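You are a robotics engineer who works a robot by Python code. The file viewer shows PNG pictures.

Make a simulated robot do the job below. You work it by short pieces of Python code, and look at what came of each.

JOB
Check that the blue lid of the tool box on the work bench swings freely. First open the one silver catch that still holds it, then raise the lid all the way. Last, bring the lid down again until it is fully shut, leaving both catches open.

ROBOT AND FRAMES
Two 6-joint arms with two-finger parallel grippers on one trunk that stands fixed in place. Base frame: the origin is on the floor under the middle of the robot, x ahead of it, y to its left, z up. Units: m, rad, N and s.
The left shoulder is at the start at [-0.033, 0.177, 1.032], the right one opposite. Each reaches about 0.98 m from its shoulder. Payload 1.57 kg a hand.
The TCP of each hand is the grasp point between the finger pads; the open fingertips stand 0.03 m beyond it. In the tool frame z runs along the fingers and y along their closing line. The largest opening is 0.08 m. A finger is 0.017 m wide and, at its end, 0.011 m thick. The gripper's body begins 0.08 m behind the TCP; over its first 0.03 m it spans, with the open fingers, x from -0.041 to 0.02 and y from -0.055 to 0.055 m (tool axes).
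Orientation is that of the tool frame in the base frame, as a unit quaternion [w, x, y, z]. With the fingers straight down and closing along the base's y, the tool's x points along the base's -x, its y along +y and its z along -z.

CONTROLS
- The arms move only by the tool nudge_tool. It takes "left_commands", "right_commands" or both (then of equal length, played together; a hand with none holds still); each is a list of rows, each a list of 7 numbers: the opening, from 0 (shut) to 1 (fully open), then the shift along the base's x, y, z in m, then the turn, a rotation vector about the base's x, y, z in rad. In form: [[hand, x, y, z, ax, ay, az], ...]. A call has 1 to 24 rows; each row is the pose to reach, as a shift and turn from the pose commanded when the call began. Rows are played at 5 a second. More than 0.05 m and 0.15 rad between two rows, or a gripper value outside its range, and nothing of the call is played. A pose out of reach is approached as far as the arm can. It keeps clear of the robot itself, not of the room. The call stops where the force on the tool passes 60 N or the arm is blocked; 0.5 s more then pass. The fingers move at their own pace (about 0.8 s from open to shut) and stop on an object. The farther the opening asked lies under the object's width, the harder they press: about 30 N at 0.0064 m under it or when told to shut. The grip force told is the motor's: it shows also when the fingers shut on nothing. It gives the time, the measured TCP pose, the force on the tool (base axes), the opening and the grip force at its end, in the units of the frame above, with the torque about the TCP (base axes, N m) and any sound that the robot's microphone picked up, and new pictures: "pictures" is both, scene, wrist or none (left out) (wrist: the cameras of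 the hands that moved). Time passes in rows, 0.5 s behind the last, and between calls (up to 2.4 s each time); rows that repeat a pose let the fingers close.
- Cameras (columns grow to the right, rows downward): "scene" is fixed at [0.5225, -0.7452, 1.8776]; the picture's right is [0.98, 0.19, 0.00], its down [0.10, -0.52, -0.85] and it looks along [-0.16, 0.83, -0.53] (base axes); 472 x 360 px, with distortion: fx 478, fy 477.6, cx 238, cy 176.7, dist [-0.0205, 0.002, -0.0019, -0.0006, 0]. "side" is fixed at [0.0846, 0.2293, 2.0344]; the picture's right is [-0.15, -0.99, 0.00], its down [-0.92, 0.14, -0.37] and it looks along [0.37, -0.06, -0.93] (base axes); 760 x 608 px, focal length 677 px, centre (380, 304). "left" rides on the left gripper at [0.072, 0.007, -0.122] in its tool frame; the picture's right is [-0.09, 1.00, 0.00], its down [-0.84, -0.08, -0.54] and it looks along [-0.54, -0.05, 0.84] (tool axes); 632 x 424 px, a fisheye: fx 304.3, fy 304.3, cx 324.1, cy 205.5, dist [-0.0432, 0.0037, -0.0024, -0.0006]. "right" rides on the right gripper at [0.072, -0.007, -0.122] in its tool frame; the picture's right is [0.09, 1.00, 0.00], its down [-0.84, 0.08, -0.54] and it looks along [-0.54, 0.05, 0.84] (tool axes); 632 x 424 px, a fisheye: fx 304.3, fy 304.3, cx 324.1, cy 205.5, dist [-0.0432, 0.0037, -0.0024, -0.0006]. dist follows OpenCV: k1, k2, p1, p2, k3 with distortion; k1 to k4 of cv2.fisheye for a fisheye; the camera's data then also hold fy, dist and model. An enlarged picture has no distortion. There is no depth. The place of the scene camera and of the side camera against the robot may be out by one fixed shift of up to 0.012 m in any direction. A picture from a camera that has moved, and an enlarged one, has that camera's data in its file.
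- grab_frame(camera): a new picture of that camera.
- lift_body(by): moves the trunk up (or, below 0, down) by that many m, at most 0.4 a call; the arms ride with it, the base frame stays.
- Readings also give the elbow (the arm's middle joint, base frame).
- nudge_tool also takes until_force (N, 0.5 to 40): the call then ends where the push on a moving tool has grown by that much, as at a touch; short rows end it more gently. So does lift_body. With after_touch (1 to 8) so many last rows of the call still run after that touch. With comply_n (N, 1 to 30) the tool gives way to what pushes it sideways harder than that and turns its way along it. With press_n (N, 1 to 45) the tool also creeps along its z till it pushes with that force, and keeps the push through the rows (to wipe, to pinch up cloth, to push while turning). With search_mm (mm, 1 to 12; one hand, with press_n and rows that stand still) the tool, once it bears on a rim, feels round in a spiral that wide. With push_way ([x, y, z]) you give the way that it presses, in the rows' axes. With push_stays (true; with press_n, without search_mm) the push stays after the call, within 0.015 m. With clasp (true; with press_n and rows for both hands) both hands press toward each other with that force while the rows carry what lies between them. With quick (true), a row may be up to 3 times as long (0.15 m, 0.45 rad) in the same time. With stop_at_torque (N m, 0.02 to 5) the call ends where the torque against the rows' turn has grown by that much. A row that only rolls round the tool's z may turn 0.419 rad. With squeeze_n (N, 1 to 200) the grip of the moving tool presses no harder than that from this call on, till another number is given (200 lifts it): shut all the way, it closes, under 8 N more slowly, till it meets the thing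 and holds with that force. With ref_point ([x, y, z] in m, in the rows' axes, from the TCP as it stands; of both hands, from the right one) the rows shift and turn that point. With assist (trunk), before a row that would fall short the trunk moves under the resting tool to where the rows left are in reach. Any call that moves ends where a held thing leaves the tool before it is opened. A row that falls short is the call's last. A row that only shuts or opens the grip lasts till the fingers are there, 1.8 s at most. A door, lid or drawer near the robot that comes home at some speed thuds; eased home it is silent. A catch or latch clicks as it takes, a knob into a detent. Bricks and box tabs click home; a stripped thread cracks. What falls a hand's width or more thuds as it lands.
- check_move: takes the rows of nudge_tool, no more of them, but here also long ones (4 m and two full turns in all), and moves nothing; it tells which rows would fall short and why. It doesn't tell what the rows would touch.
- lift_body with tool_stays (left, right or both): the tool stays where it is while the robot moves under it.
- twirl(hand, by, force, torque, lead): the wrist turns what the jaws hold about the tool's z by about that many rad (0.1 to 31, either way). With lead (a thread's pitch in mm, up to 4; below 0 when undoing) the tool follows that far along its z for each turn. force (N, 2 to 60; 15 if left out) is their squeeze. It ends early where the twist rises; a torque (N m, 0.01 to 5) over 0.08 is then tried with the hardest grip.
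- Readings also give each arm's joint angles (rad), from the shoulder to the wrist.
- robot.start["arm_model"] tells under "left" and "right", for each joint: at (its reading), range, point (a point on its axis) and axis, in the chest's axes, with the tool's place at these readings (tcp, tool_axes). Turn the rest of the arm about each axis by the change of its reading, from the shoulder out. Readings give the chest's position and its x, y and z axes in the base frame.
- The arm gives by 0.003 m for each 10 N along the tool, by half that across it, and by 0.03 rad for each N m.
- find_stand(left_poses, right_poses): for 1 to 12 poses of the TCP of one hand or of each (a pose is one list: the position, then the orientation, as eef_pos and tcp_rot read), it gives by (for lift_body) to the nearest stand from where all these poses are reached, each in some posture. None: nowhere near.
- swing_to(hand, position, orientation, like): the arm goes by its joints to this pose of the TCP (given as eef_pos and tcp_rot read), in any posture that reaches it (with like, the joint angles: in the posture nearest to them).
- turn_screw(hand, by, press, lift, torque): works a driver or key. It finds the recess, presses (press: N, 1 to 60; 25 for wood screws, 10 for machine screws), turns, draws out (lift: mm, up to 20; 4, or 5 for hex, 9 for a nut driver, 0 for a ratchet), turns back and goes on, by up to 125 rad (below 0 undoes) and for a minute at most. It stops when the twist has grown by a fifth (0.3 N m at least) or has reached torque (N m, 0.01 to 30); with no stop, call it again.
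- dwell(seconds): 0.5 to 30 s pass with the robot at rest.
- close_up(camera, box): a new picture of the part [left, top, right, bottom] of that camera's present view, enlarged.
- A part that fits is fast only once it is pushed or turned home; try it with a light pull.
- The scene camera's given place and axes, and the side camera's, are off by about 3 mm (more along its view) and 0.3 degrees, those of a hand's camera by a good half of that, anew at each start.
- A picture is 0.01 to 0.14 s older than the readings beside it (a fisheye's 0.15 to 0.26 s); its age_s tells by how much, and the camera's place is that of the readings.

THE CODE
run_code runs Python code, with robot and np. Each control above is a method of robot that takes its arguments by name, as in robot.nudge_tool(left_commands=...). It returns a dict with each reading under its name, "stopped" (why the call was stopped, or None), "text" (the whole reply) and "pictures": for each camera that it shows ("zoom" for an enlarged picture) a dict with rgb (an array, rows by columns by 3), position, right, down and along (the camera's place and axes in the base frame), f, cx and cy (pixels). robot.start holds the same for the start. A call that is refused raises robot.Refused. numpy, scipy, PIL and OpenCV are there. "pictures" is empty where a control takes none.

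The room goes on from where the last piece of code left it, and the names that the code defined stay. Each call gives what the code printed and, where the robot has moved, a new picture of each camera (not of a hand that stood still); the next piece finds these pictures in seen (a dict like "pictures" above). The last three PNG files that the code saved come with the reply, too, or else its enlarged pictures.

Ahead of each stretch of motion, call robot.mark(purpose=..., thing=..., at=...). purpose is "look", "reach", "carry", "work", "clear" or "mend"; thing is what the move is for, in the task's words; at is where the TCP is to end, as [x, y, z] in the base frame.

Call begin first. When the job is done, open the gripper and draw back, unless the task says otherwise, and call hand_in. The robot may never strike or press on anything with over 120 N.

Request:
begin()

```text
The code runs in /workdir/runs/start0.
time_s: 0.0
left_eef_pos: [0.2861, 0.3647, 1.3474]
left_tcp_rot: [-0.001, 0.0, 1.0, 0.001]
left_ft_force: [0.3, 0.5, -0.5]
left_ft_torque: [0.02, 0.0, 0.0]
left_gripper_width: 0.0802
left_grasp_force: 0.0
left_joint angles: [0.618, -0.003, 0.0, 0.799, 0.058, 1.491, -0.62]
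left_elbow: [0.0002, 0.177, 1.3728]
right_eef_pos: [0.2834, 0.0373, 1.3858]
right_tcp_rot: [-0.001, 0.0, 1.0, 0.0]
right_ft_force: [0.2, 0.6, -0.2]
right_ft_torque: [-0.01, 0.0, -0.03]
right_gripper_width: 0.0799
right_grasp_force: 0.1
right_joint angles: [-0.693, 0.183, 0.0, 0.581, -0.063, 1.494, 0.695]
right_elbow: [0.0488, -0.1364, 1.3623]
trunk travel left (down, up): [-0.311, 0.017]
chest position: [-0.0643, -0.0001, 1.035]
chest axes: [[0.9951, 0.0, -0.0985], [0.0, 1.0, 0.0], [0.0985, 0.0, 0.9951]]
at 0 s; pictures: scene, right, left, side
```

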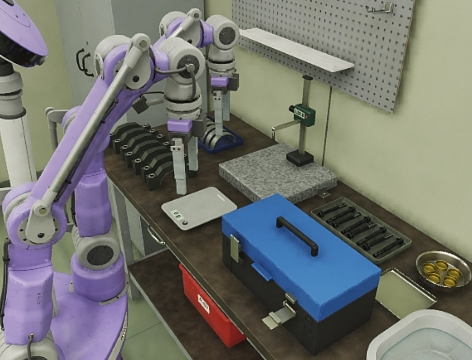

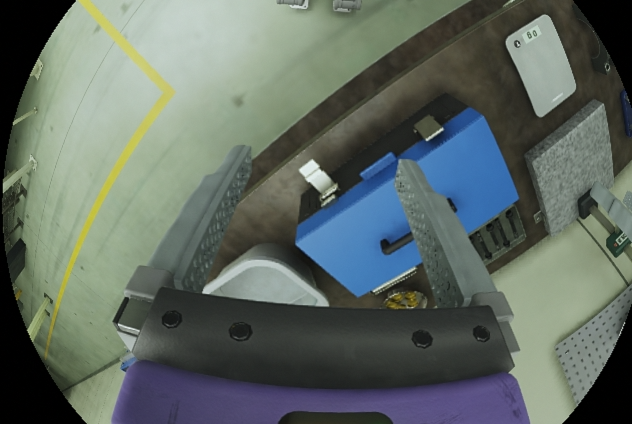

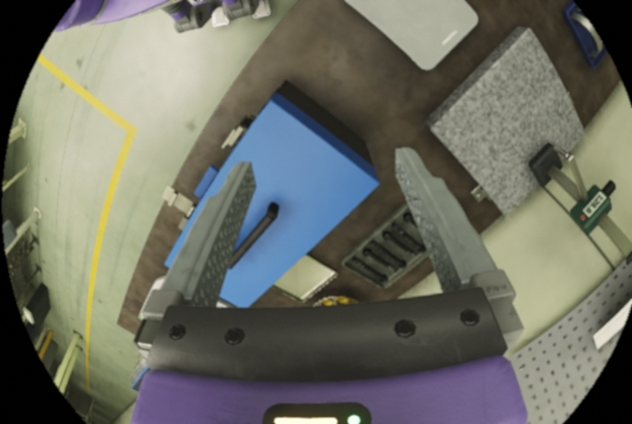

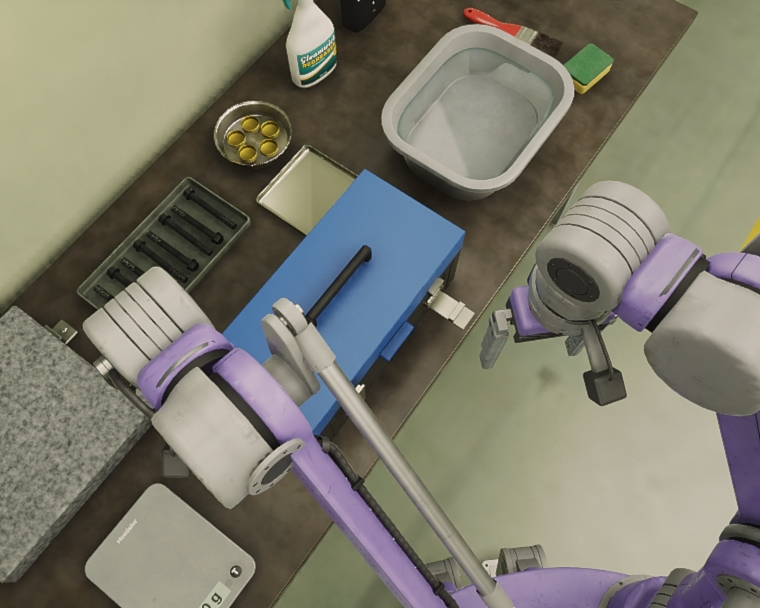

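```python
print(robot.start.keys())
for k,v in robot.start['pictures'].items():
    print(k,{a:(b if a!='rgb' else b.shape) for a,b in v.items()})
print(robot.start['arm_model'])
a=robot.close_up(camera='scene',box=[205,185,395,360])
b=robot.close_up(camera='scene',box=[212,222,272,282])
c=robot.close_up(camera='scene',box=[250,280,310,340])
```

```text
dict_keys(['stopped', 'text', 'time_s', 'left_eef_pos', 'left_tcp_rot', 'left_ft_force', 'left_ft_torque', 'left_gripper_width', 'left_grasp_force', 'left_joint angles', 'left_elbow', 'right_eef_pos', 'right_tcp_rot', 'right_ft_force', 'right_ft_torque', 'right_gripper_width', 'right_grasp_force', 'right_joint angles', 'right_elbow', 'trunk travel left (down, up)', 'chest position', 'chest axes', 'pictures', 'arm_model'])
scene {'position': array([ 0.5225, -0.7452,  1.8776]), 'right': array([0.9825, 0.1865, 0.    ]), 'down': array([ 0.0987, -0.5203, -0.8482]), 'along': array([-0.1582,  0.8334, -0.5296]), 'f': 478.0, 'cx': 238.0, 'cy': 176.7, 'fy': 477.6, 'dist': array([-0.0205,  0.002 , -0.0019, -0.0006,  0.    ]), 'model': 'radial', 'age_s': 0.026, 'rgb': (360, 472, 3)}
right {'position': array([0.2122, 0.032 , 1.5085]), 'right': array([-9.260e-02,  9.957e-01, -1.000e-04]), 'down': array([0.8361, 0.0779, 0.543 ]), 'along': array([ 0.5407,  0.0502, -0.8398]), 'f': 304.3, 'cx': 324.1, 'cy': 205.5, 'fy': 304.3, 'dist': array([-0.0432,  0.0037, -0.0024, -0.0006]), 'model': 'fisheye', 'age_s': 0.183, 'rgb': (424, 632, 3)}
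left {'position': array([0.2141, 0.3721, 1.47  ]), 'right': array([ 0.0923,  0.9958, -0.0022]), 'down': array([ 0.8379, -0.0765,  0.5404]), 'along': array([ 0.5379, -0.0518, -0.8414]), 'f': 304.3, 'cx': 324.1, 'cy': 205.5, 'fy': 304.3, 'dist': array([-0.0432,  0.0037, -0.0024, -0.0006]), 'model': 'fisheye', 'age_s': 0.221, 'rgb': (424, 632, 3)}
side {'position': array([0.0846, 0.2293, 2.0344]), 'right': array([-0.1547, -0.988 ,  0.    ]), 'down': array([-0.9166,  0.1435, -0.3732]), 'along': array([ 0.3687, -0.0577, -0.9278]), 'f': 676.8, 'cx': 380.0, 'cy': 304.0, 'age_s': 0.051, 'rgb': (608, 760, 3)}
{'left': {'at': [0.61732, -0.00401, 0.0, 0.79866, 0.05725, 1.49051, -0.61959], 'range': [[-2.25147, 2.25147], [-0.90757, 1.46608], [0.0, 0.0], [0.48869, 2.9147], [-2.86234, 2.86234], [-2.00713, 2.00713], [-3.00197, 3.00197]], 'point': [[0.03, 0.1766, -0.1619], [0.03, 0.1766, 0.0], [0.0297, 0.1763, 0.103], [0.0289, 0.1758, 0.3432], [0.2139, 0.3071, 0.5642], [0.2955, 0.365, 0.5642], [0.3019, 0.365, 0.4995]], 'axis': [[0.0, 0.0, 1.0], [0.0, 0.0, 0.0], [0.0, 0.0, 0.0], [0.0, 0.0, 0.0], [-0.8154, -0.5789, 0.0], [-0.5779, 0.8141, -0.0572], [-0.0984, 0.0, 0.9952]], 'slides': [False, False, False, False, False, False, False], 'tcp': [0.3171, 0.365, 0.3453], 'tool_axes': [[-0.9951, -0.0001, -0.0984], [-0.0001, 1.0, 0.0], [0.0984, 0.0, -0.9952]]}, 'right': {'at': [-0.69272, 0.18239, 0.0, 0.58207, -0.06336, 1.4947, 0.69516], 'range': [[-2.25147, 2.25147], [-0.90757, 1.46608], [0.0, 0.0], [0.48869, 2.9147], [-2.86234, 2.86234], [-2.00713, 2.00713], [-3.00197, 3.00197]], 'point': [[0.03, -0.1766, -0.1619], [0.03, -0.1766, 0.0], [0.0444, -0.1646, 0.1013], [0.0779, -0.1368, 0.3375], [0.2119, -0.0256, 0.6021], [0.2889, 0.0383, 0.6021], [0.2953, 0.0383, 0.5375]], 'axis': [[0.0, 0.0, -1.0], [0.0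, 0.0, 0.0], [0.0, 0.0, 0.0], [0.0, 0.0, 0.0], [0.7695, 0.6386, 0.0], [-0.6373, 0.768, -0.0632], [0.0988, 0.0, -0.9951]], 'slides': [False, False, False, False, False, False, False], 'tcp': [0.3106, 0.0383, 0.3832], 'tool_axes': [[-0.9951, 0.0001, -0.0988], [0.0001, 1.0, 0.0], [0.0988, 0.0, -0.9951]]}}
at 0 s; pictures: 002_zoom.png, 003_zoom.png, 004_zoom.png
```

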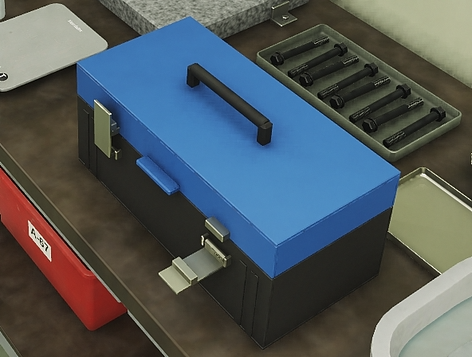

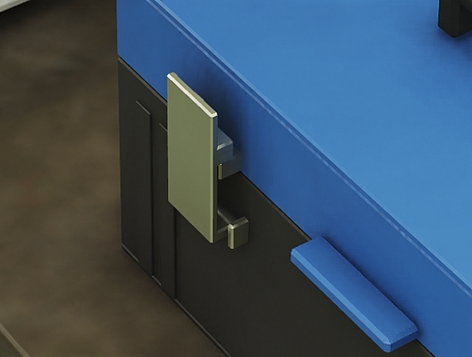

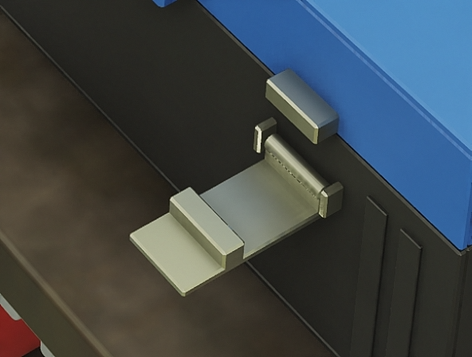

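```python
Z={}
Z['sc_box']=a['pictures']['zoom'];Z['sc_c1']=b['pictures']['zoom'];Z['sc_c2']=c['pictures']['zoom']
print({k:(v if k!='rgb' else v.shape) for k,v in Z['sc_c1'].items()})
Z['sd_box']=robot.close_up(camera='side',box=[210,160,500,450])['pictures']['zoom']
Z['r_box']=robot.close_up(camera='right',box=[280,80,540,310])['pictures']['zoom']
Z['l_box']=robot.close_up(camera='left',box=[140,70,400,310])['pictures']['zoom']
for k in Z: print(k,Z[k]['rgb'].shape)
```

```text
{'position': array([ 0.5225, -0.7452,  1.8776]), 'right': array([0.9825, 0.1865, 0.    ]), 'down': array([ 0.0987, -0.5203, -0.8482]), 'along': array([-0.1582,  0.8334, -0.5296]), 'f': 2833.8, 'cx': 212.0, 'cy': -269.1, 'age_s': 0.026, 'rgb': (357, 472, 3)}
sc_box (357, 472, 3)
sc_c1 (357, 472, 3)
sc_c2 (357, 472, 3)
sd_box (608, 760, 3)
r_box (632, 632, 3)
l_box (632, 632, 3)
at 0 s; pictures: 005_zoom.png, 006_zoom.png, 007_zoom.png
```

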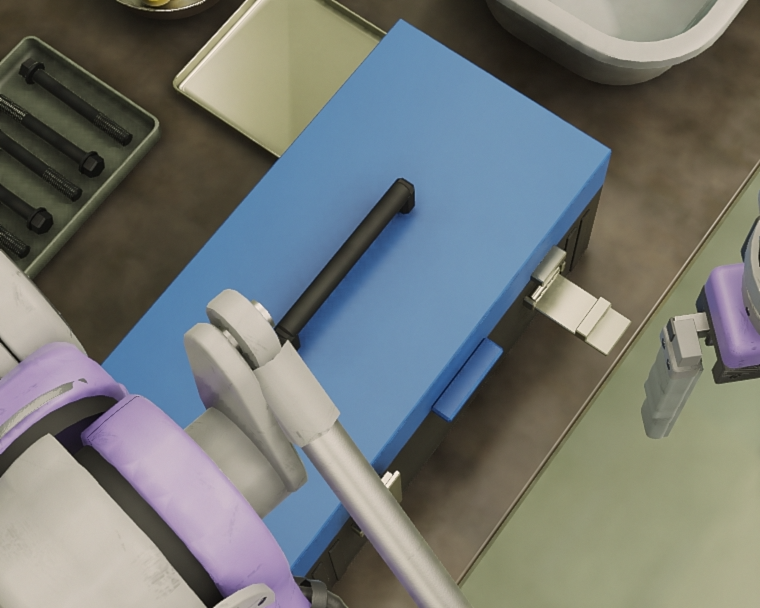

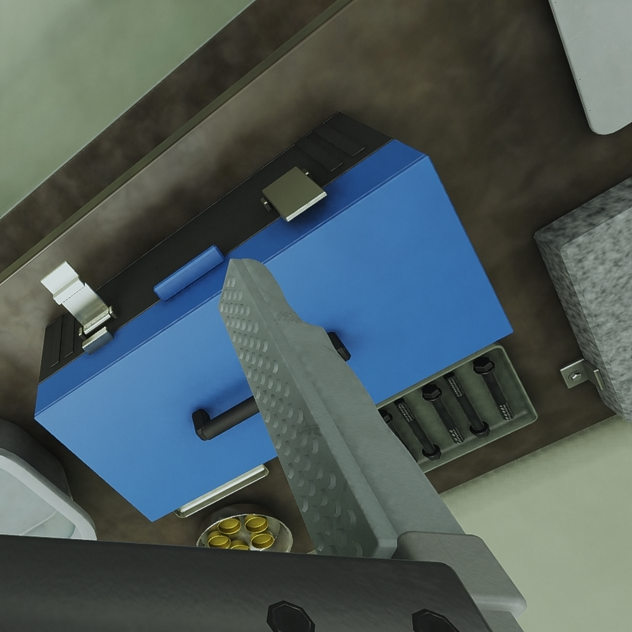

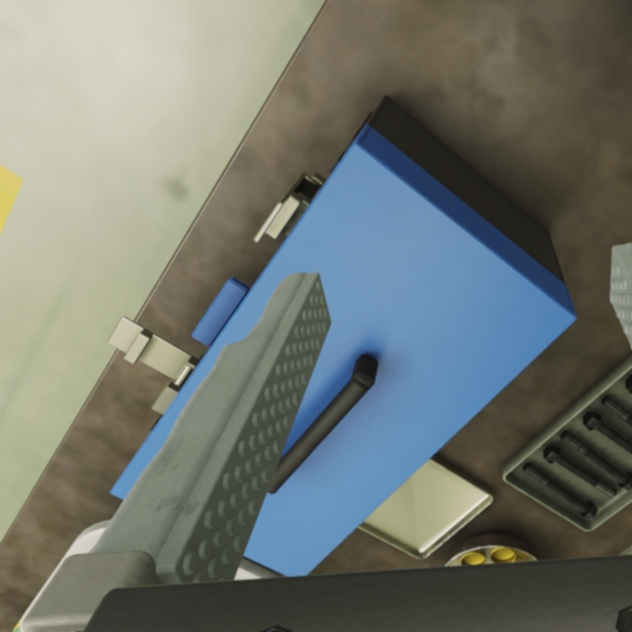

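```python
def ray(p,u,v):
    d=np.array(p['along'])+np.array(p['right'])*(u-p['cx'])/p['f']+np.array(p['down'])*(v-p['cy'])/p.get('fy',p['f'])
    return np.array(p['position']),d/np.linalg.norm(d)
def tri(obs):
    A=np.zeros((3,3));B=np.zeros(3);R=[]
    for k,u,v in obs:
        o,d=ray(Z[k],u,v);M=np.eye(3)-np.outer(d,d);A+=M;B+=M@o;R.append((o,M))
    x=np.linalg.solve(A,B)
    return x,[round(float(np.linalg.norm(M@(x-o)))*1000,1) for o,M in R]
def proj(p,x):
    d=np.array(x)-p['position'];z=d@p['along']
    return np.array([p['cx']+p['f']*(d@p['right'])/z,p['cy']+p.get('fy',p['f'])*(d@p['down'])/z])
np.set_printoptions(precision=4,suppress=True)
P={}
obs={'FL':[('sc_box',77,63),('r_box',429,156),('l_box',357,144)],
'FR':[('sc_box',276,246),('r_box',34,416),('l_box',110,491),('sd_box',611,150)],
'BR':[('sc_box',400,172),('r_box',152,521),('sd_box',401,19)],
'BL':[('sc_box',189,16),('r_box',513,331),('l_box',577,317)],
'FLlow':[('sc_box',78,95),('r_box',393,139),('l_box',369,124)],
'FLbot':[('sc_box',79,157),('r_box',340,112),('l_box',387,96)],
'FRlow':[('sc_box',273,279),('r_box',38,384),('sd_box',604,183)],
'FRbot':[('sc_box',263,349),('r_box',46,326),('sd_box',586,250)],
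}
for k,o in obs.items():
    P[k],e=tri(o);print(k,P[k],e)
for k in Z: print(k,{a:b for a,b in Z[k].items() if a!='rgb'})
```

```text
FL [0.2896 0.2928 1.0867] [9.2, 4.2, 5.5]
FR [0.5667 0.0154 1.0832] [5.3, 4.9, 4.1, 3.3]
BR [0.7027 0.1536 1.0873] [3.0, 5.4, 4.5]
BL [0.4243 0.4274 1.0922] [6.4, 5.7, 4.1]
FLlow [0.2896 0.2926 1.0308] [8.7, 4.7, 4.8]
FLbot [0.2892 0.2923 0.9161] [8.8, 4.7, 4.7]
FRlow [0.5655 0.0144 1.031 ] [2.7, 5.4, 4.1]
FRbot [0.5647 0.0161 0.9084] [2.7, 7.4, 6.0]
sc_box {'position': array([ 0.5225, -0.7452,  1.8776]), 'right': array([0.9825, 0.1865, 0.    ]), 'down': array([ 0.0987, -0.5203, -0.8482]), 'along': array([-0.1582,  0.8334, -0.5296]), 'f': 966.3, 'cx': 109.4, 'cy': -16.9, 'age_s': 0.026}
sc_c1 {'position': array([ 0.5225, -0.7452,  1.8776]), 'right': array([0.9825, 0.1865, 0.    ]), 'down': array([ 0.0987, -0.5203, -0.8482]), 'along': array([-0.1582,  0.8334, -0.5296]), 'f': 2833.8, 'cx': 212.0, 'cy': -269.1, 'age_s': 0.026}
sc_c2 {'position': array([ 0.5225, -0.7452,  1.8776]), 'right': array([0.9825, 0.1865, 0.    ]), 'down': array([ 0.0987, -0.5203, -0.8482]), 'along': array([-0.1582,  0.8334, -0.5296]), 'f': 2814.3, 'cx': -12.7, 'cy': -610.3, 'age_s': 0.026}
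sd_box {'position': array([0.0846, 0.2293, 2.0344]), 'right': array([-0.1547, -0.988 ,  0.    ]), 'down': array([-0.9166,  0.1435, -0.3732]), 'along': array([ 0.3687, -0.0577, -0.9278]), 'f': 1419.0, 'cx': 432.4, 'cy': 301.9, 'age_s': 0.051}
r_box {'position': array([0.2122, 0.032 , 1.5085]), 'right': array([-0.0926,  0.9957, -0.0001]), 'down': array([0.8361, 0.0779, 0.543 ]), 'along': array([ 0.5407,  0.0502, -0.8398]), 'f': 557.8, 'cx': 87.0, 'cy': 346.4, 'age_s': 0.183}
l_box {'position': array([0.2141, 0.3721, 1.47  ]), 'right': array([ 0.0923,  0.9958, -0.0022]), 'down': array([ 0.8379, -0.0765,  0.5404]), 'along': array([ 0.5379, -0.0518, -0.8414]), 'f': 596.7, 'cx': 466.3, 'cy': 360.7, 'age_s': 0.221}
at 0 s; pictures: none, as the robot has not moved
```

```python
Z['r_c1']=robot.close_up(camera='right',box=[395,95,465,165])['pictures']['zoom']
Z['l_c1']=robot.close_up(camera='left',box=[200,100,270,170])['pictures']['zoom']
Z['sd_c2']=robot.close_up(camera='side',box=[370,265,490,365])['pictures']['zoom']
```

```text
at 0 s; pictures: 008_zoom.png, 009_zoom.png, 010_zoom.png
```

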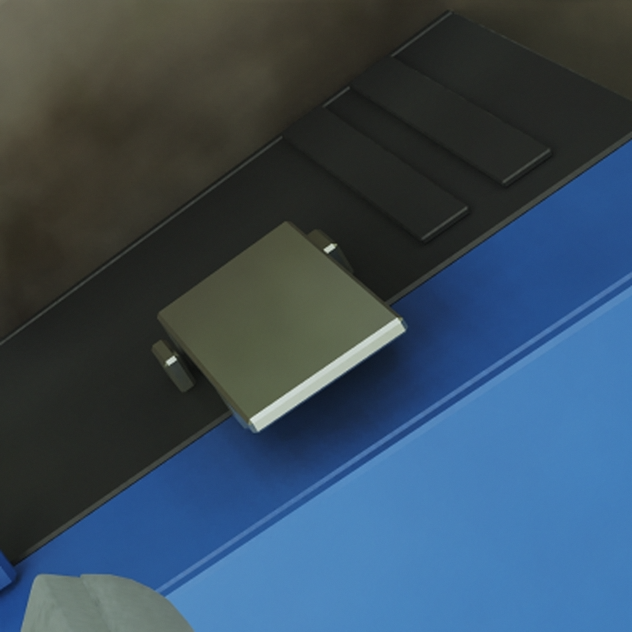

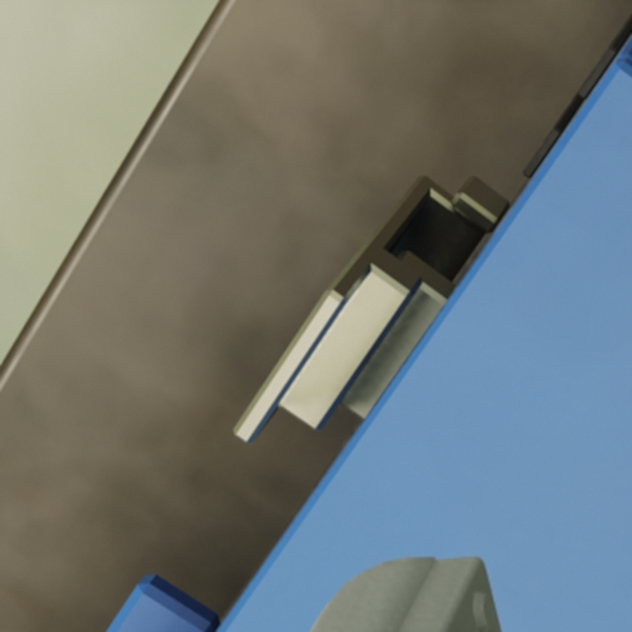

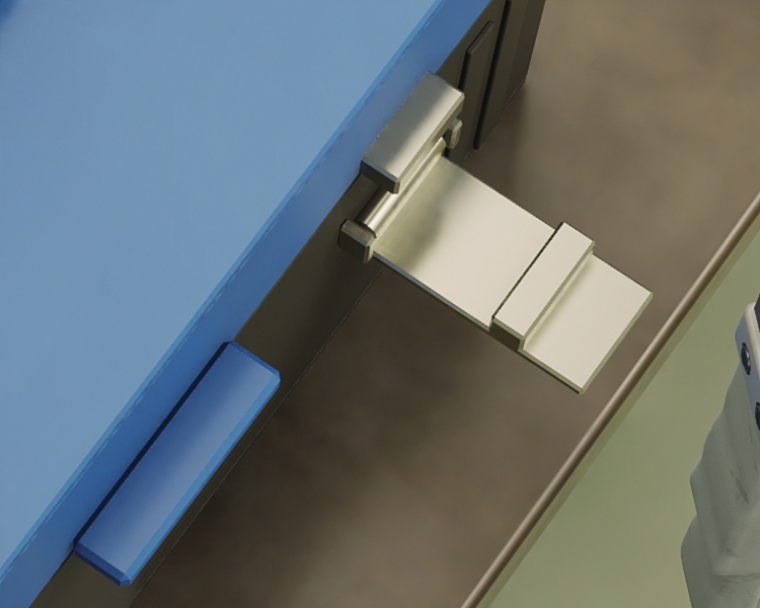

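```python
Z['r_c2']=robot.close_up(camera='right',box=[290,135,400,225])['pictures']['zoom']
Z['l_c2']=robot.close_up(camera='left',box=[150,155,230,235])['pictures']['zoom']
Z['sc_back']=robot.close_up(camera='scene',box=[290,180,472,360])['pictures']['zoom']
```

```text
at 0 s; pictures: 011_zoom.png, 012_zoom.png, 013_zoom.png
```

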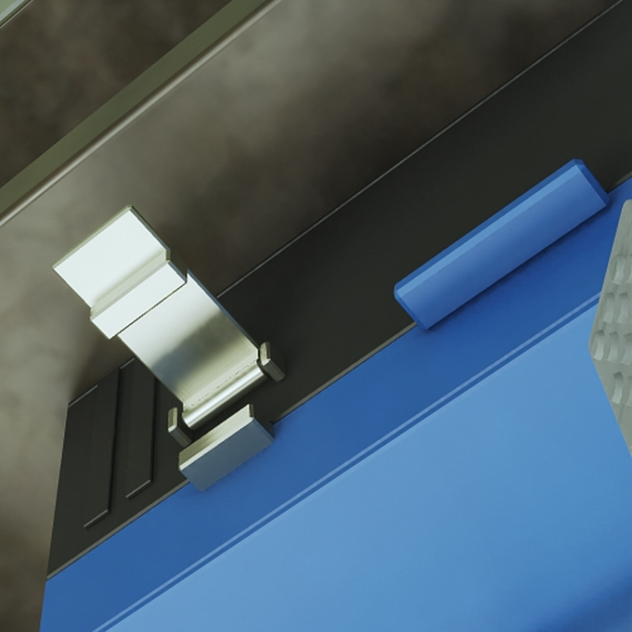

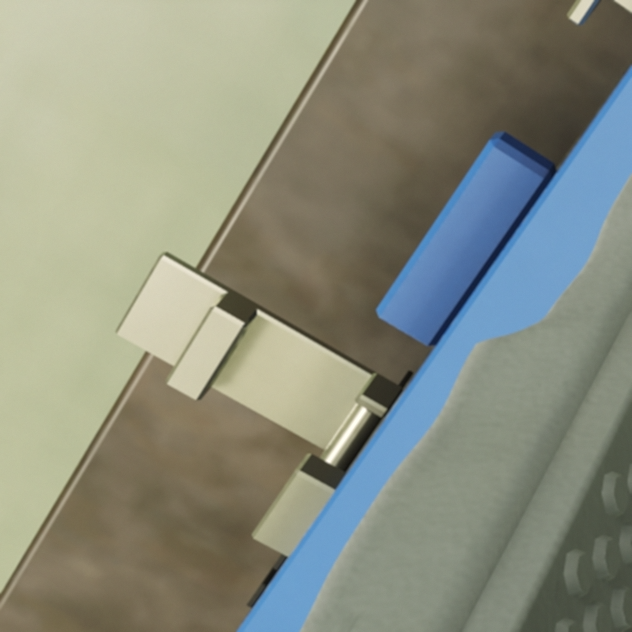

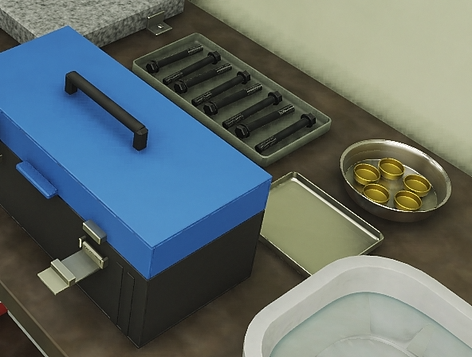

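```python
from scipy.optimize import least_squares
from scipy.spatial.transform import Rotation as Rot
obs.update({
'BLlow':[('l_box',565,285)],'BLbot':[('l_box',549,232)],
'BRlow':[('sc_box',393,208)],'BRbot':[('sc_box',378,275)],
})
free={
'c1_topL_out':[('sc_c1',167,75),('r_c1',400,316),('l_c1',330,290)],
'c1_topR_out':[('sc_c1',212,117),('r_c1',248,423),('l_c1',233,432)],
'c1_topR_in':[('sc_c1',218,113),('r_c1',256,434),('l_c1',247,443)],
'c1_topL_in':[('sc_c1',173,72),('r_c1',408,328),('l_c1',344,297)],
'c1_botL_out':[('sc_c1',168,201),('r_c1',288,220),('l_c1',423,176)],
'c1_botR_out':[('sc_c1',212,243),('r_c1',157,314)],
'c2_tipL':[('sc_c2',130,235),('sd_c2',581,390),('r_c2',131,207),('l_c2',166,255)],
'c2_tipR':[('sc_c2',183,292),('sd_c2',652,293),('r_c2',53,266),('l_c2',117,331)],
'c2_hookL':[('sc_c2',170,199),('sd_c2',520,339),('r_c2',169,262),('l_c2',219,306)],
'c2_hookR':[('sc_c2',225,254),('sd_c2',594,242),('r_c2',91,319),('l_c2',168,382)],
'lipL':[('sc_c1',291,253),('sd_c2',126,580),('r_c2',580,163),('l_c2',499,136)],
'lipR':[('sc_c1',386,344),('sd_c2',279,374),('r_c2',395,293),('l_c2',378,313)],
'keepL':[('sc_c2',266,81),('sd_c2',397,180),('r_c2',252,417),('l_c2',303,466)],
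'keepR':[('sc_c2',317,129),('sd_c2',463,95),('r_c2',181,468),('l_c2',253,537)],
'pinL':[('sc_c2',270,143),('sd_c2',366,226),('r_c2',259,370),('l_c2',364,408)],
'pinR':[('sc_c2',320,192),('sd_c2',440,144),('r_c2',190,420)],
'hR':[('sc_box',266,123),('sd_box',404,184),('r_box',200,432)],
'hL':[('sc_box',193,66),('sd_box',283,331),('l_box',363,378)],
}
camof=lambda k:{'sc':0,'sd':1,'r':2,'l':3}[k.split('_')[0]]
def model(x):
    cx,cy,yaw,L,D,zt,zl,zb=x[:8]
    u=np.array([np.cos(yaw),np.sin(yaw),0]);w=np.array([-np.sin(yaw),np.cos(yaw),0]);o=np.array([cx,cy,0])
    pts={}
    for n in obs:
        pts[n]=o+u*(L/2 if n[1]=='R' else -L/2)+w*(D if n[0]=='B' else 0)+np.array([0,0,{'':zt,'low':zl,'bot':zb}[n[2:]]])
    for i,n in enumerate(free): pts[n]=x[35+3*i:38+3*i]
    return pts,o,u,w
def corr(p,c,x):
    q=dict(p);dp=x[11+6*c:14+6*c];R=Rot.from_rotvec(x[14+6*c:17+6*c])
    q['position']=p['position']+dp+(x[8:11] if c<2 else 0)
    for a in('right','down','along'):q[a]=R.apply(p[a])
    return q
def res(x):
    pts,o,u,w=model(x);r=[]
    for n,ob in {**obs,**free}.items():
        for k,uu,vv in ob:
            q=corr(Z[k],camof(k),x);dist=(pts[n]-q['position'])@q['along']
            s=np.hypot(1.0,0.0006*q['f']/dist)
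            r+=list((proj(q,pts[n])-[uu,vv])/s)
    r+=list(x[8:11]/0.007)
    for c in range(4):
        s=1 if c<2 else .6
        r+=list(x[11+6*c:14+6*c]/(0.0025*s))+list(x[14+6*c:17+6*c]/(0.004*s))
    return np.array(r)
x0=np.r_[0.428,0.154,-0.785,0.39,0.19,1.086,1.031,0.912,np.zeros(27),np.concatenate([tri(o)[0] for o in free.values()])]
S=least_squares(res,x0,loss='soft_l1',x_scale=0.001);X=S.x
print(X[:8],X[8:11],'\n',X[11:35].reshape(4,6),np.sqrt(np.mean(S.fun**2)),np.abs(S.fun).max())
print('sd',np.sqrt(np.diag(np.linalg.inv(S.jac.T@S.jac)))[:11])
pts,O,U,W=model(X)
tob=lambda p:np.array([(p-O)@U,(p-O)@W,p[2]])
frb=lambda b:O+U*b[0]+W*b[1]+np.array([0,0,b[2]])
for n in free: print(n,tob(pts[n]),pts[n])
```

```text
[ 0.4352  0.1536 -0.7865  0.3984  0.1973  1.0795  1.0233  0.9035] [ 0.008  -0.0004 -0.0037] 
 [[ 0.0011  0.0004  0.0005 -0.0008 -0.0012 -0.0043]
 [-0.0004 -0.0004 -0.001  -0.0041 -0.004   0.0001]
 [ 0.0001 -0.0003 -0.0014 -0.0022  0.0008  0.0005]
 [-0.0003  0.0003  0.0019  0.0013 -0.0001 -0.0008]] 0.6416692108311313 2.9834571546030837
sd [0.0017 0.0015 0.0022 0.0018 0.0011 0.0029 0.0032 0.0038 0.0038 0.0038
 0.0043]
c1_topL_out [-0.129  -0.0187  1.0679] [0.3309 0.2318 1.0679]
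c1_topR_out [-0.0936 -0.0186  1.0681] [0.3559 0.2067 1.0681]
c1_topR_in [-0.0937 -0.0155  1.0687] [0.3581 0.209  1.0687]
c1_topL_in [-0.1293 -0.0157  1.0681] [0.3328 0.234  1.0681]
c1_botL_out [-0.1289 -0.0189  0.9938] [0.3308 0.2316 0.9938]
c1_botR_out [-0.0938 -0.0186  0.9937] [0.3558 0.2069 0.9937]
c2_tipL [ 0.0948 -0.0779  0.9857] [0.4471 0.0315 0.9857]
c2_tipR [ 0.1296 -0.0784  0.9862] [0.4713 0.0065 0.9862]
c2_hookL [ 0.0947 -0.0574  0.9937] [0.4615 0.046  0.9937]
c2_hookR [ 0.1296 -0.058   0.9947] [0.4857 0.0209 0.9947]
lipL [-0.0338 -0.018   1.0328] [0.3987 0.1649 1.0328]
lipR [ 0.0344 -0.0182  1.0341] [0.4467 0.1164 1.0341]
keepL [ 0.0965 -0.0118  1.0348] [0.4951 0.0769 1.0348]
keepR [ 0.1277 -0.012   1.0358] [0.5169 0.0548 1.0358]
pinL [ 0.0965 -0.0072  0.9979] [0.4983 0.0802 0.9979]
pinR [ 0.128  -0.0076  0.9973] [0.5202 0.0576 0.9973]
hR [0.0708 0.0983 1.1113] [0.5548 0.1729 1.1113]
hL [-0.0707  0.0985  1.1103] [0.455  0.2733 1.1103]
at 0 s; pictures: none, as the robot has not moved
```

```python
Z['r_f']=robot.close_up(camera='right',box=[370,140,500,320])['pictures']['zoom']
Z['r_f2']=robot.close_up(camera='right',box=[150,130,280,310])['pictures']['zoom']
Z['sc_f']=robot.close_up(camera='scene',box=[150,115,225,200])['pictures']['zoom']
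EZ=np.array([0,0,1.])
def Rphi(phi):
    p=np.radians(phi);z=W*np.cos(p)-EZ*np.sin(p);y=-U;x=np.cross(y,z)
    return Rot.from_matrix(np.c_[x,y,z])
def quat(R):
    q=R.as_quat();return [float(q[3]),float(q[0]),float(q[1]),float(q[2])]
def Rq(q): return Rot.from_quat([q[1],q[2],q[3],q[0]])
def pose(b,phi,d=0.024):
    R=Rphi(phi);return frb(b)-R.apply([0,0,d]),R
HW,HZ=0.200,1.0233
def lidpt(th,w=-0.012,z=1.029):
    t=np.radians(th);a,b=w-HW,z-HZ
    return np.array([0,HW+a*np.cos(t)+b*np.sin(t),HZ-a*np.sin(t)+b*np.cos(t)])
print(Rphi(90).as_matrix())
for th in (0,50,90,100,110,120,130):
    out=[]
    for phi in (0,10,20,30,40,50,60):
        p,R=pose(lidpt(th),phi)
        r=robot.find_stand(right_poses=[list(map(float,p))+quat(R)])
        out.append(r.get('by',r['text']))
    print(th,out)
print(r)
```

```text
[[-0.7079 -0.7063  0.    ]
 [-0.7063  0.7079  0.    ]
 [-0.      0.     -1.    ]]
0 [0.0, 0.0, 0.0, 0.0, 0.0, 0.0, 0.0]
50 [0.0, 0.0, 0.0, 0.0, 0.0, 0.0, 0.0]
90 [0.0, 0.0, 0.0, 0.0, 0.0, None, None]
100 [0.0, 0.0, 0.0, 0.0, None, None, None]
110 [0.0, 0.0, 0.0, 0.0, None, None, None]
120 [0.0, 0.0, 0.0, None, None, None, None]
130 [0.0, 0.0, None, None, None, None, None]
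{'stopped': None, 'text': 'by: None', 'by': None, 'pictures': {}}
at 0 s; pictures: scene, side, 014_zoom.png, 015_zoom.png, 016_zoom.png
```

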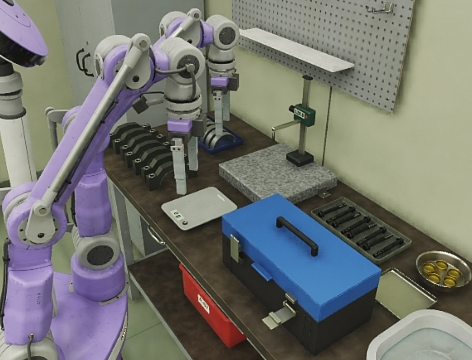

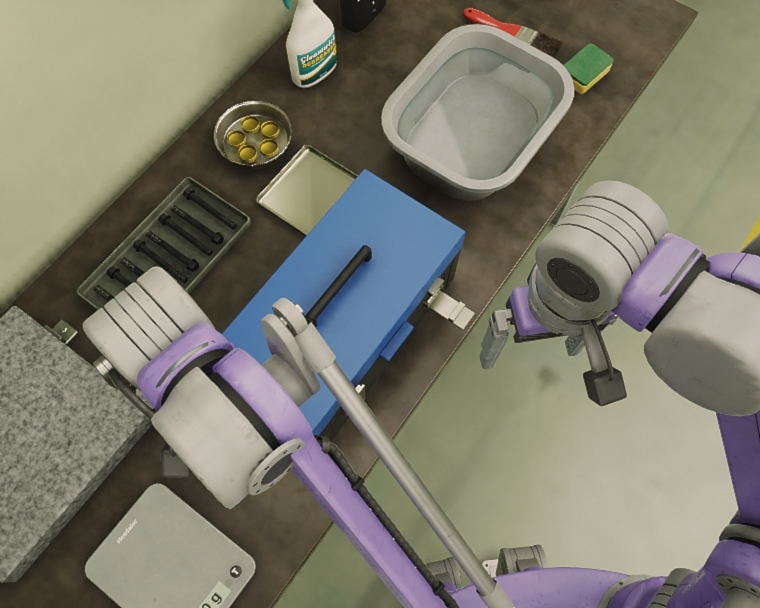

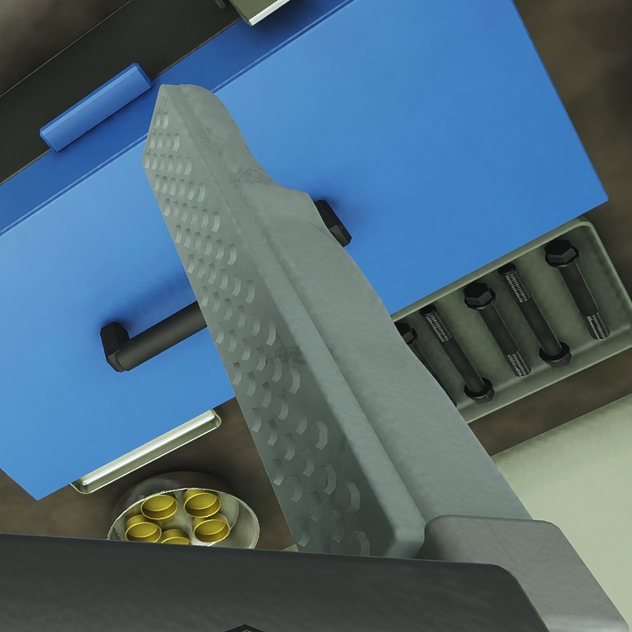

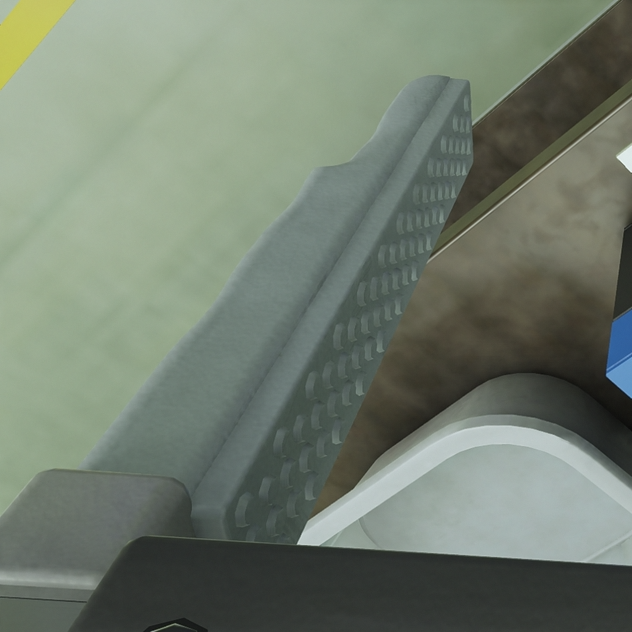

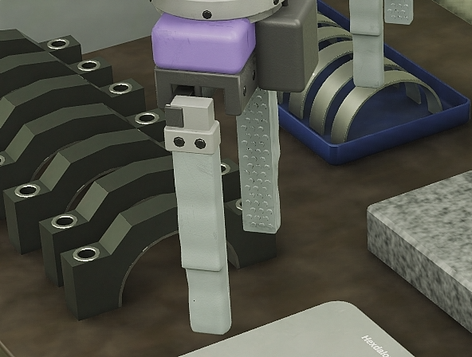

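```python
cmd_p=np.array(robot.start['right_eef_pos']);cmd_R=Rq(robot.start['right_tcp_rot']);cmd_g=1.0
def mkrows(path):
    return [[float(g)]+list(map(float,p-cmd_p))+list(map(float,(R*cmd_R.inv()).as_rotvec())) for p,R,g in path]
def ease(n): return [(1-np.cos(np.pi*(i+1)/n))/2 for i in range(n)]
def bez(ctrl,R1,g1,n):
    C=[cmd_p]+list(ctrl);rv=(R1*cmd_R.inv()).as_rotvec();out=[]
    for s in ease(n):
        Q=list(C)
        while len(Q)>1: Q=[(1-s)*a+s*b for a,b in zip(Q[:-1],Q[1:])]
        out.append((Q[0],Rot.from_rotvec(rv*s)*cmd_R,cmd_g+(g1-cmd_g)*s))
    return out
def show(r,d=0.022):
    p=np.array(r['right_eef_pos']);R=Rq(r['right_tcp_rot']);F=np.array(r['right_ft_force']);T=np.array(r['right_ft_torque'])
    z=R.apply([0,0,1])
    print(r['text'])
    print('pivot(box)',tob(p+z*d),'phi',np.degrees(np.arcsin(-z[2])),'F(box)',np.array([F@U,F@W,F[2]]),'T(box)',np.array([T@U,T@W,T[2]]),'err',p-cmd_p,(R*cmd_R.inv()).as_rotvec())
def go(path,**kw):
    global cmd_p,cmd_R,cmd_g,last
    r=robot.nudge_tool(right_commands=mkrows(path),**kw);last=r
    if r['stopped'] is None: cmd_p,cmd_R,cmd_g=path[-1]
    else: cmd_p,cmd_R,cmd_g=np.array(r['right_eef_pos']),Rq(r['right_tcp_rot']),path[-1][2]
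    show(r);return r
CG=np.array([-0.1114,-0.016,1.050])
pg,Rg=pose(CG,60,0.022);zt=Rg.apply([0,0,1])
pre=pg-zt*0.04
path=bez([pre-zt*0.14,pre],Rg,0.7,12)
rw=np.array(mkrows(path));print(np.linalg.norm(np.diff(rw[:,1:4],axis=0),axis=1).max(),np.linalg.norm(np.diff(rw[:,4:],axis=0),axis=1).max())
print(robot.check_move(right_commands=mkrows(path))['text'])
chk=[(pre,Rg,.7),(pg,Rg,.7),pose([-0.1114,-0.06,0.986],15,.022)+(.7,),pose([-0.1114,-0.10,1.0],15,.022)+(.7,),pose([0,-0.06,1.03],15,.022)+(.7,)]+[pose(lidpt(t),f,.022)+(.7,) for t,f in ((0,15),(20,20),(40,25),(60,28),(80,28),(100,28),(110,28),(115,25),(120,20))]
print(robot.check_move(right_commands=mkrows(chk))['text'])
def onz(k,u,v,z):
    o,d=ray(corr(Z[k],camof(k),X),u,v);return o+d*(z-o[2])/d[2]
print('bench edge',tob(onz('sd_box',460,585,.9035)),tob(onz('sd_box',758,166,.9035)))
print('wall',tob(onz('sc_back',470,175,.9035)),tob(onz('sc_back',200,5,.9035)))
```

```text
0.043404627433102624 0.12118629005019198
every row is in reach
every row is in reach
bench edge [-0.1051 -0.0828  0.9035] [ 0.3552 -0.0793  0.9035]
wall [0.2512 0.6144 0.9035] [-0.313   0.6203  0.9035]
at 0 s; pictures: scene, side
```

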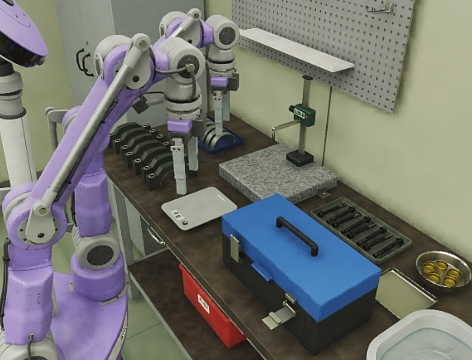

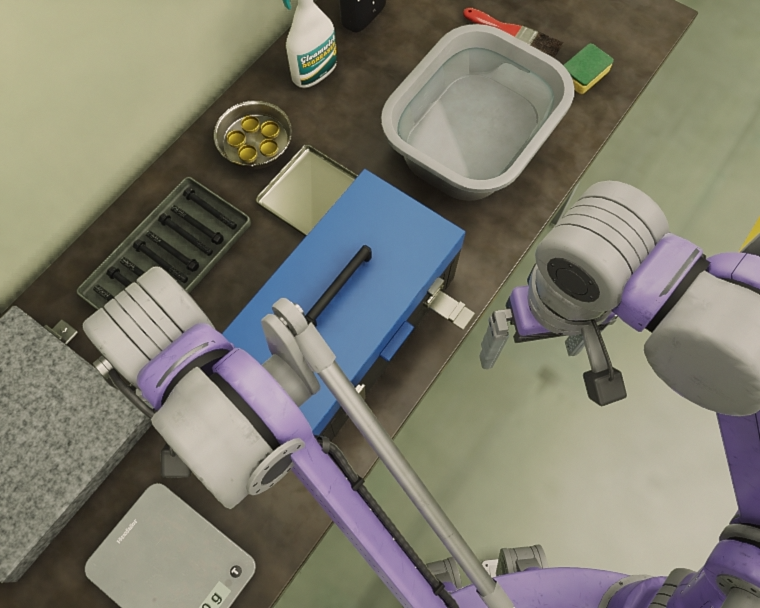

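```python
robot.mark(purpose='reach',thing='shut silver catch',at=list(map(float,pg)))
r=go(path)
Z['r2_c1']=robot.close_up(camera='right',box=[230,80,440,260])['pictures']['zoom']
Z['l_c1b']=robot.close_up(camera='left',box=[160,70,300,200])['pictures']['zoom']
```

```text
time_s: 3.0
left_eef_pos: [0.2861, 0.3647, 1.3474]
left_tcp_rot: [-0.001, 0.0, 1.0, 0.001]
left_ft_force: [-0.1, 0.0, -0.2]
left_ft_torque: [-0.02, 0.01, -0.01]
left_gripper_width: 0.0802
left_grasp_force: 0.0
left_joint angles: [0.618, -0.003, 0.0, 0.799, 0.058, 1.491, -0.62]
left_elbow: [0.0002, 0.177, 1.3728]
right_eef_pos: [0.3232, 0.1987, 1.1027]
right_tcp_rot: [0.24, -0.37, 0.892, 0.099]
right_ft_force: [0.2, 0.2, 0.3]
right_ft_torque: [-0.02, -0.03, -0.01]
right_gripper_width: 0.0551
right_grasp_force: 0.0
right_joint angles: [-0.871, -0.063, 0.0, 1.745, -0.131, 0.984, 0.106]
right_elbow: [-0.0135, -0.1933, 1.3713]
right joints allow a turn about the tool's z of: [2.793, -2.967]
trunk travel left (down, up): [-0.311, 0.017]
chest position: [-0.0643, -0.0001, 1.035]
chest axes: [[0.9951, 0.0, -0.0985], [0.0, 1.0, 0.0], [0.0985, 0.0, 0.9951]]
pivot(box) [-0.111  -0.0365  1.0837] phi 59.904782833825884 F(box) [-0.0003  0.2828  0.3   ] T(box) [ 0.0071 -0.0353 -0.01  ] err [-0.0001 -0.0006 -0.001 ] [ 0.0005 -0.0019  0.0019]
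at 3 s; pictures: scene, right, side, 071_zoom.png, 072_zoom.png
```

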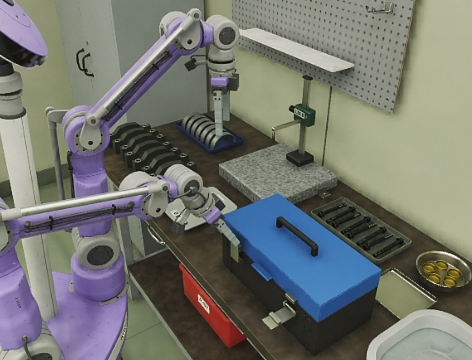

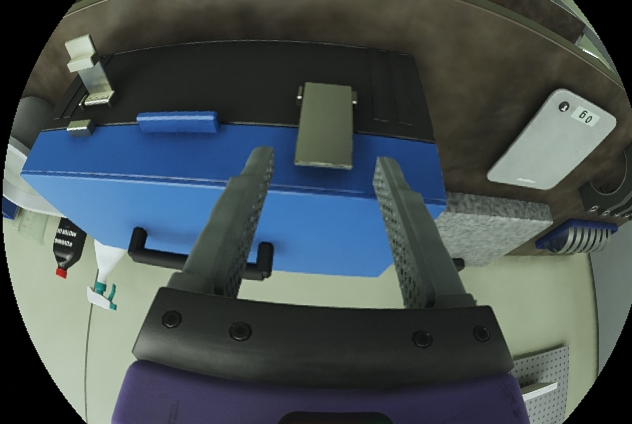

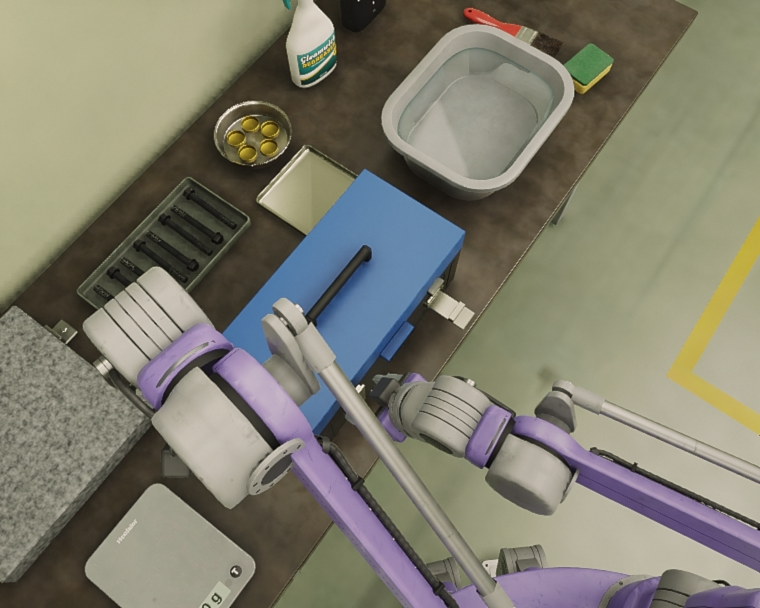

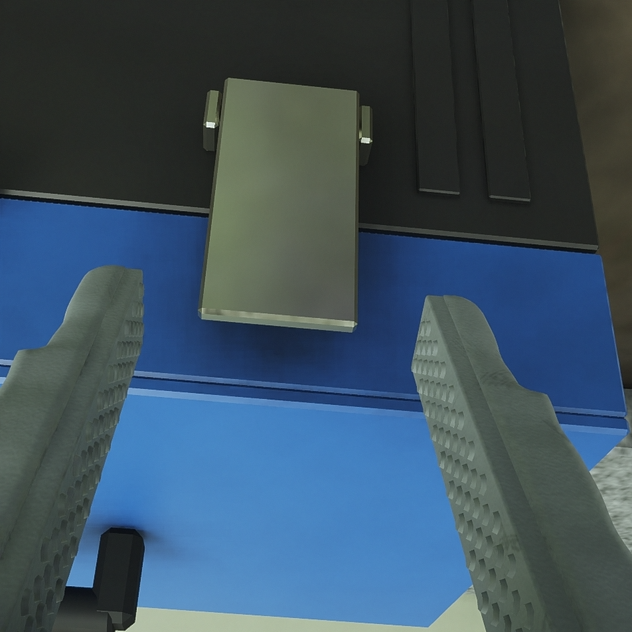

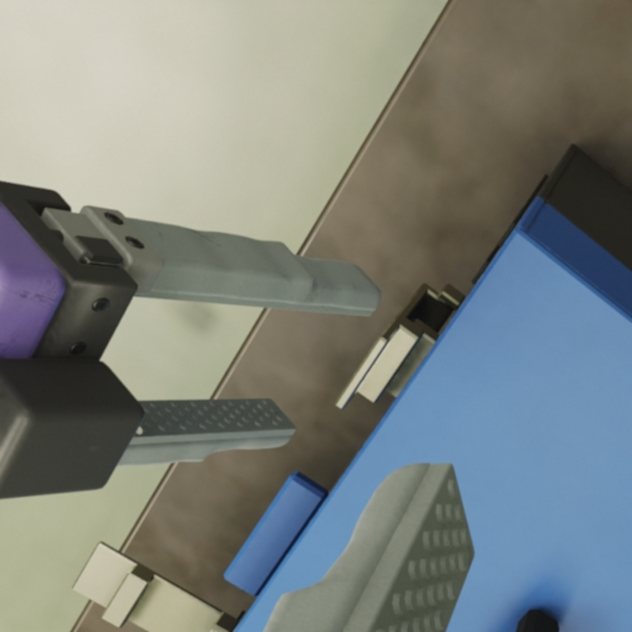

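```python
Z['sc_t']=robot.close_up(camera='scene',box=[205,212,265,272])['pictures']['zoom']
Z['r2_lip']=robot.close_up(camera='right',box=[20,20,240,200])['pictures']['zoom']
camof=lambda k:{'sc':0,'sd':1,'r':2,'r2':2,'l':3}[k.split('_')[0]]
def corr(p,c,x):
    q=dict(p);B=np.c_[p['right'],p['down'],p['along']];dp=B@x[11+6*c:14+6*c];R=Rot.from_rotvec(B@x[14+6*c:17+6*c])
    q['position']=p['position']+dp+(x[8:11] if c<2 else 0)
    for a in('right','down','along'):q[a]=R.apply(p[a])
    return q
p1=np.array(r['right_eef_pos']);R1=Rq(r['right_tcp_rot'])
for sx in(1,-1):
  for sy in(1,-1):
    t=p1+R1.apply([sx*.0085,sy*.0276,.03])
    print(sx,sy,[ (k,proj(Z[k],t).round(1)) for k in('r2_c1','l_c1b','sc_t')])
for n in ('c1_topL_out','c1_topR_out','c1_botL_out','c1_botR_out','FL','FLlow','BL'): print(n,proj(Z['r2_c1'],pts[n]))
for n in ('lipL','lipR','c2_tipL','c2_tipR','FR','FRlow'): print(n,proj(Z['r2_lip'],pts[n]))
```

```text
1 1 [('r2_c1', array([415.4, 290.2])), ('l_c1b', array([340.2, 284.2])), ('sc_t', array([188.9, 143.2]))]
1 -1 [('r2_c1', array([138.2, 266.6])), ('l_c1b', array([270.3, 394.9])), ('sc_t', array([258.5, 209.9]))]
-1 1 [('r2_c1', array([401. , 365.1])), ('l_c1b', array([369.1, 316.7])), ('sc_t', array([216.1, 116.6]))]
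-1 -1 [('r2_c1', array([138.6, 343.9])), ('l_c1b', array([297.3, 426.1])), ('sc_t', array([286.5, 182.3]))]
c1_topL_out [351.4101 327.2389]
c1_topR_out [193.7882 314.5163]
c1_botL_out [352.7951  96.104 ]
c1_botR_out [221.3022  83.9227]
FL [624.9379 434.153 ]
FLlow [594.6049 252.3071]
BL [428.7123 626.8902]
lipL [519.6429 544.1073]
lipR [411.1224 535.5882]
c2_tipL [261.944  372.0777]
c2_tipR [189.4911 363.3231]
FR [114.8915 587.9473]
FRlow [184.7929 521.4758]
at 3 s; pictures: 074_zoom.png, 075_zoom.png
```

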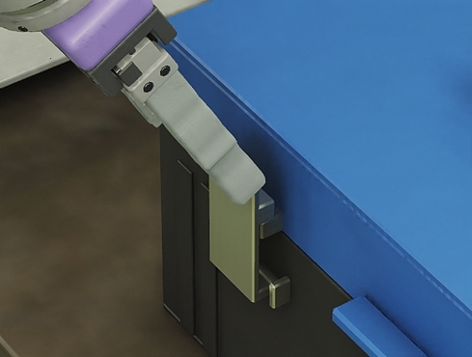

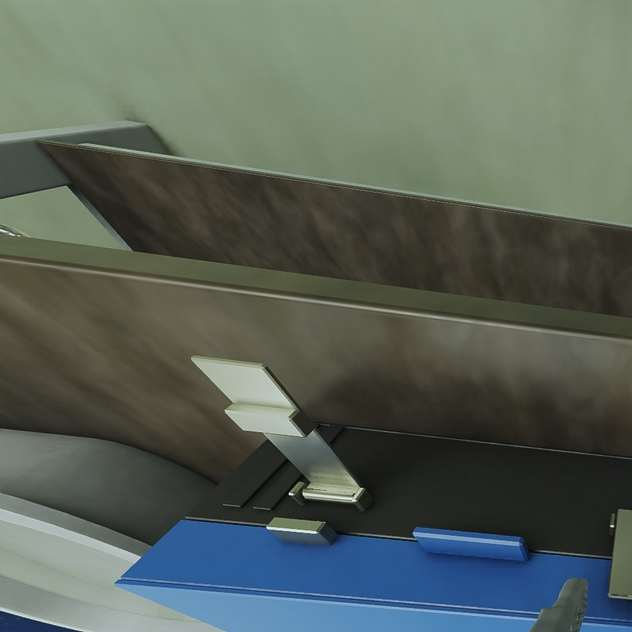

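```python
add={'c1_topL_out':[('r2_c1',356,322)],'c1_topR_out':[('r2_c1',200,309)],'c1_topL_in':[('r2_c1',355,332)],'c1_topR_in':[('r2_c1',199,319)],
'c1_botL_out':[('r2_c1',359,91)],'c1_botR_out':[('r2_c1',226,78)],'FL':[('r2_c1',629,431)],'FLlow':[('r2_c1',600,252)],'BL':[('r2_c1',429,627)],
'lipL':[('r2_lip',522,542)],'lipR':[('r2_lip',413,533)],'c2_tipL':[('r2_lip',264,365)],'c2_tipR':[('r2_lip',192,357)],'FR':[('r2_lip',114,584)],'FRlow':[('r2_lip',184,518)],'FRbot':[('r2_lip',284,420)],
'pinL':[('r2_lip',355,496)],'pinR':[('r2_lip',304,492)]}
add.pop('FRbot')
for n,o in add.items(): (obs if n in obs else free)[n]+=o
known=[('r2_c1',(1,1),427,295),('r2_c1',(1,-1),143,270),('r2_c1',(-1,1),411,370),('r2_c1',(-1,-1),144,346),('l_c1b',(1,-1),272,399),('l_c1b',(-1,-1),297,429),('l_c1b',(-1,1),373,316)]
def res2(x):
    r_=list(res(x))
    for k,(sx,sy),u,v in known:
        q=corr(Z[k],camof(k),x);t=p1+R1.apply([sx*.0085,sy*.028,.03]);dist=(t-q['position'])@q['along']
        r_+=list((proj(q,t)-[u,v])/np.hypot(1,0.0006*q['f']/dist))
    return np.array(r_)
x0=X.copy();x0[11:35]=0
S=least_squares(res2,x0,loss='soft_l1',x_scale=0.001);X=S.x
print(X[:8],X[8:11],'\n',X[11:35].reshape(4,6),np.sqrt(np.mean(S.fun**2)),np.abs(S.fun).max())
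print('sd',np.sqrt(np.diag(np.linalg.inv(S.jac.T@S.jac)))[:11])
pts,O,U,W=model(X)
for n in free: print(n,tob(pts[n]),pts[n])
print(tob(p1+R1.apply([0,0,.022])))
```

```text
[ 0.4354  0.1523 -0.7871  0.3993  0.1979  1.0775  1.0218  0.9009] [ 0.0076 -0.0032 -0.0023] 
 [[ 0.0012 -0.0001 -0.0009 -0.0017  0.0048  0.0019]
 [-0.      0.0008  0.0006  0.0039  0.002  -0.0006]
 [-0.0011 -0.0004  0.0012  0.0029 -0.0024 -0.0036]
 [-0.0005  0.0001 -0.0011  0.0002  0.0007  0.0019]] 0.6704665026539742 2.882613301461123
sd [0.0006 0.0006 0.0023 0.0009 0.0008 0.0006 0.0008 0.0015 0.0037 0.003
 0.0035]
c1_topL_out [-0.1295 -0.0188  1.0661] [0.3307 0.2308 1.0661]
c1_topR_out [-0.0942 -0.0187  1.0663] [0.3558 0.2058 1.0663]
c1_topR_in [-0.0942 -0.0156  1.0669] [0.3579 0.208  1.0669]
c1_topL_in [-0.1297 -0.0158  1.0665] [0.3327 0.2331 1.0665]
c1_botL_out [-0.1295 -0.019   0.9917] [0.3306 0.2306 0.9917]
c1_botR_out [-0.0942 -0.0188  0.9918] [0.3557 0.2058 0.9918]
c2_tipL [ 0.0949 -0.0781  0.9832] [0.4472 0.0299 0.9832]
c2_tipR [ 0.1298 -0.0785  0.9838] [0.4715 0.0049 0.9838]
c2_hookL [ 0.0948 -0.0575  0.9916] [0.4616 0.0445 0.9916]
c2_hookR [ 0.1298 -0.058   0.9926] [0.486  0.0194 0.9926]
lipL [-0.0342 -0.0179  1.0308] [0.3986 0.1639 1.0308]
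lipR [ 0.0342 -0.0181  1.0322] [0.4468 0.1153 1.0322]
keepL [ 0.0966 -0.0118  1.0328] [0.4953 0.0755 1.0328]
keepR [ 0.1279 -0.0119  1.0338] [0.5172 0.0533 1.0338]
pinL [ 0.0965 -0.0068  0.9948] [0.4987 0.0791 0.9948]
pinR [ 0.1284 -0.008   0.9954] [0.5204 0.0557 0.9954]
hR [0.0709 0.0986 1.1096] [0.5553 0.1717 1.1096]
hL [-0.071   0.0988  1.1086] [0.4553 0.2723 1.1086]
[-0.1121 -0.0357  1.0837]
at 3 s; pictures: none, as the robot has not moved
```

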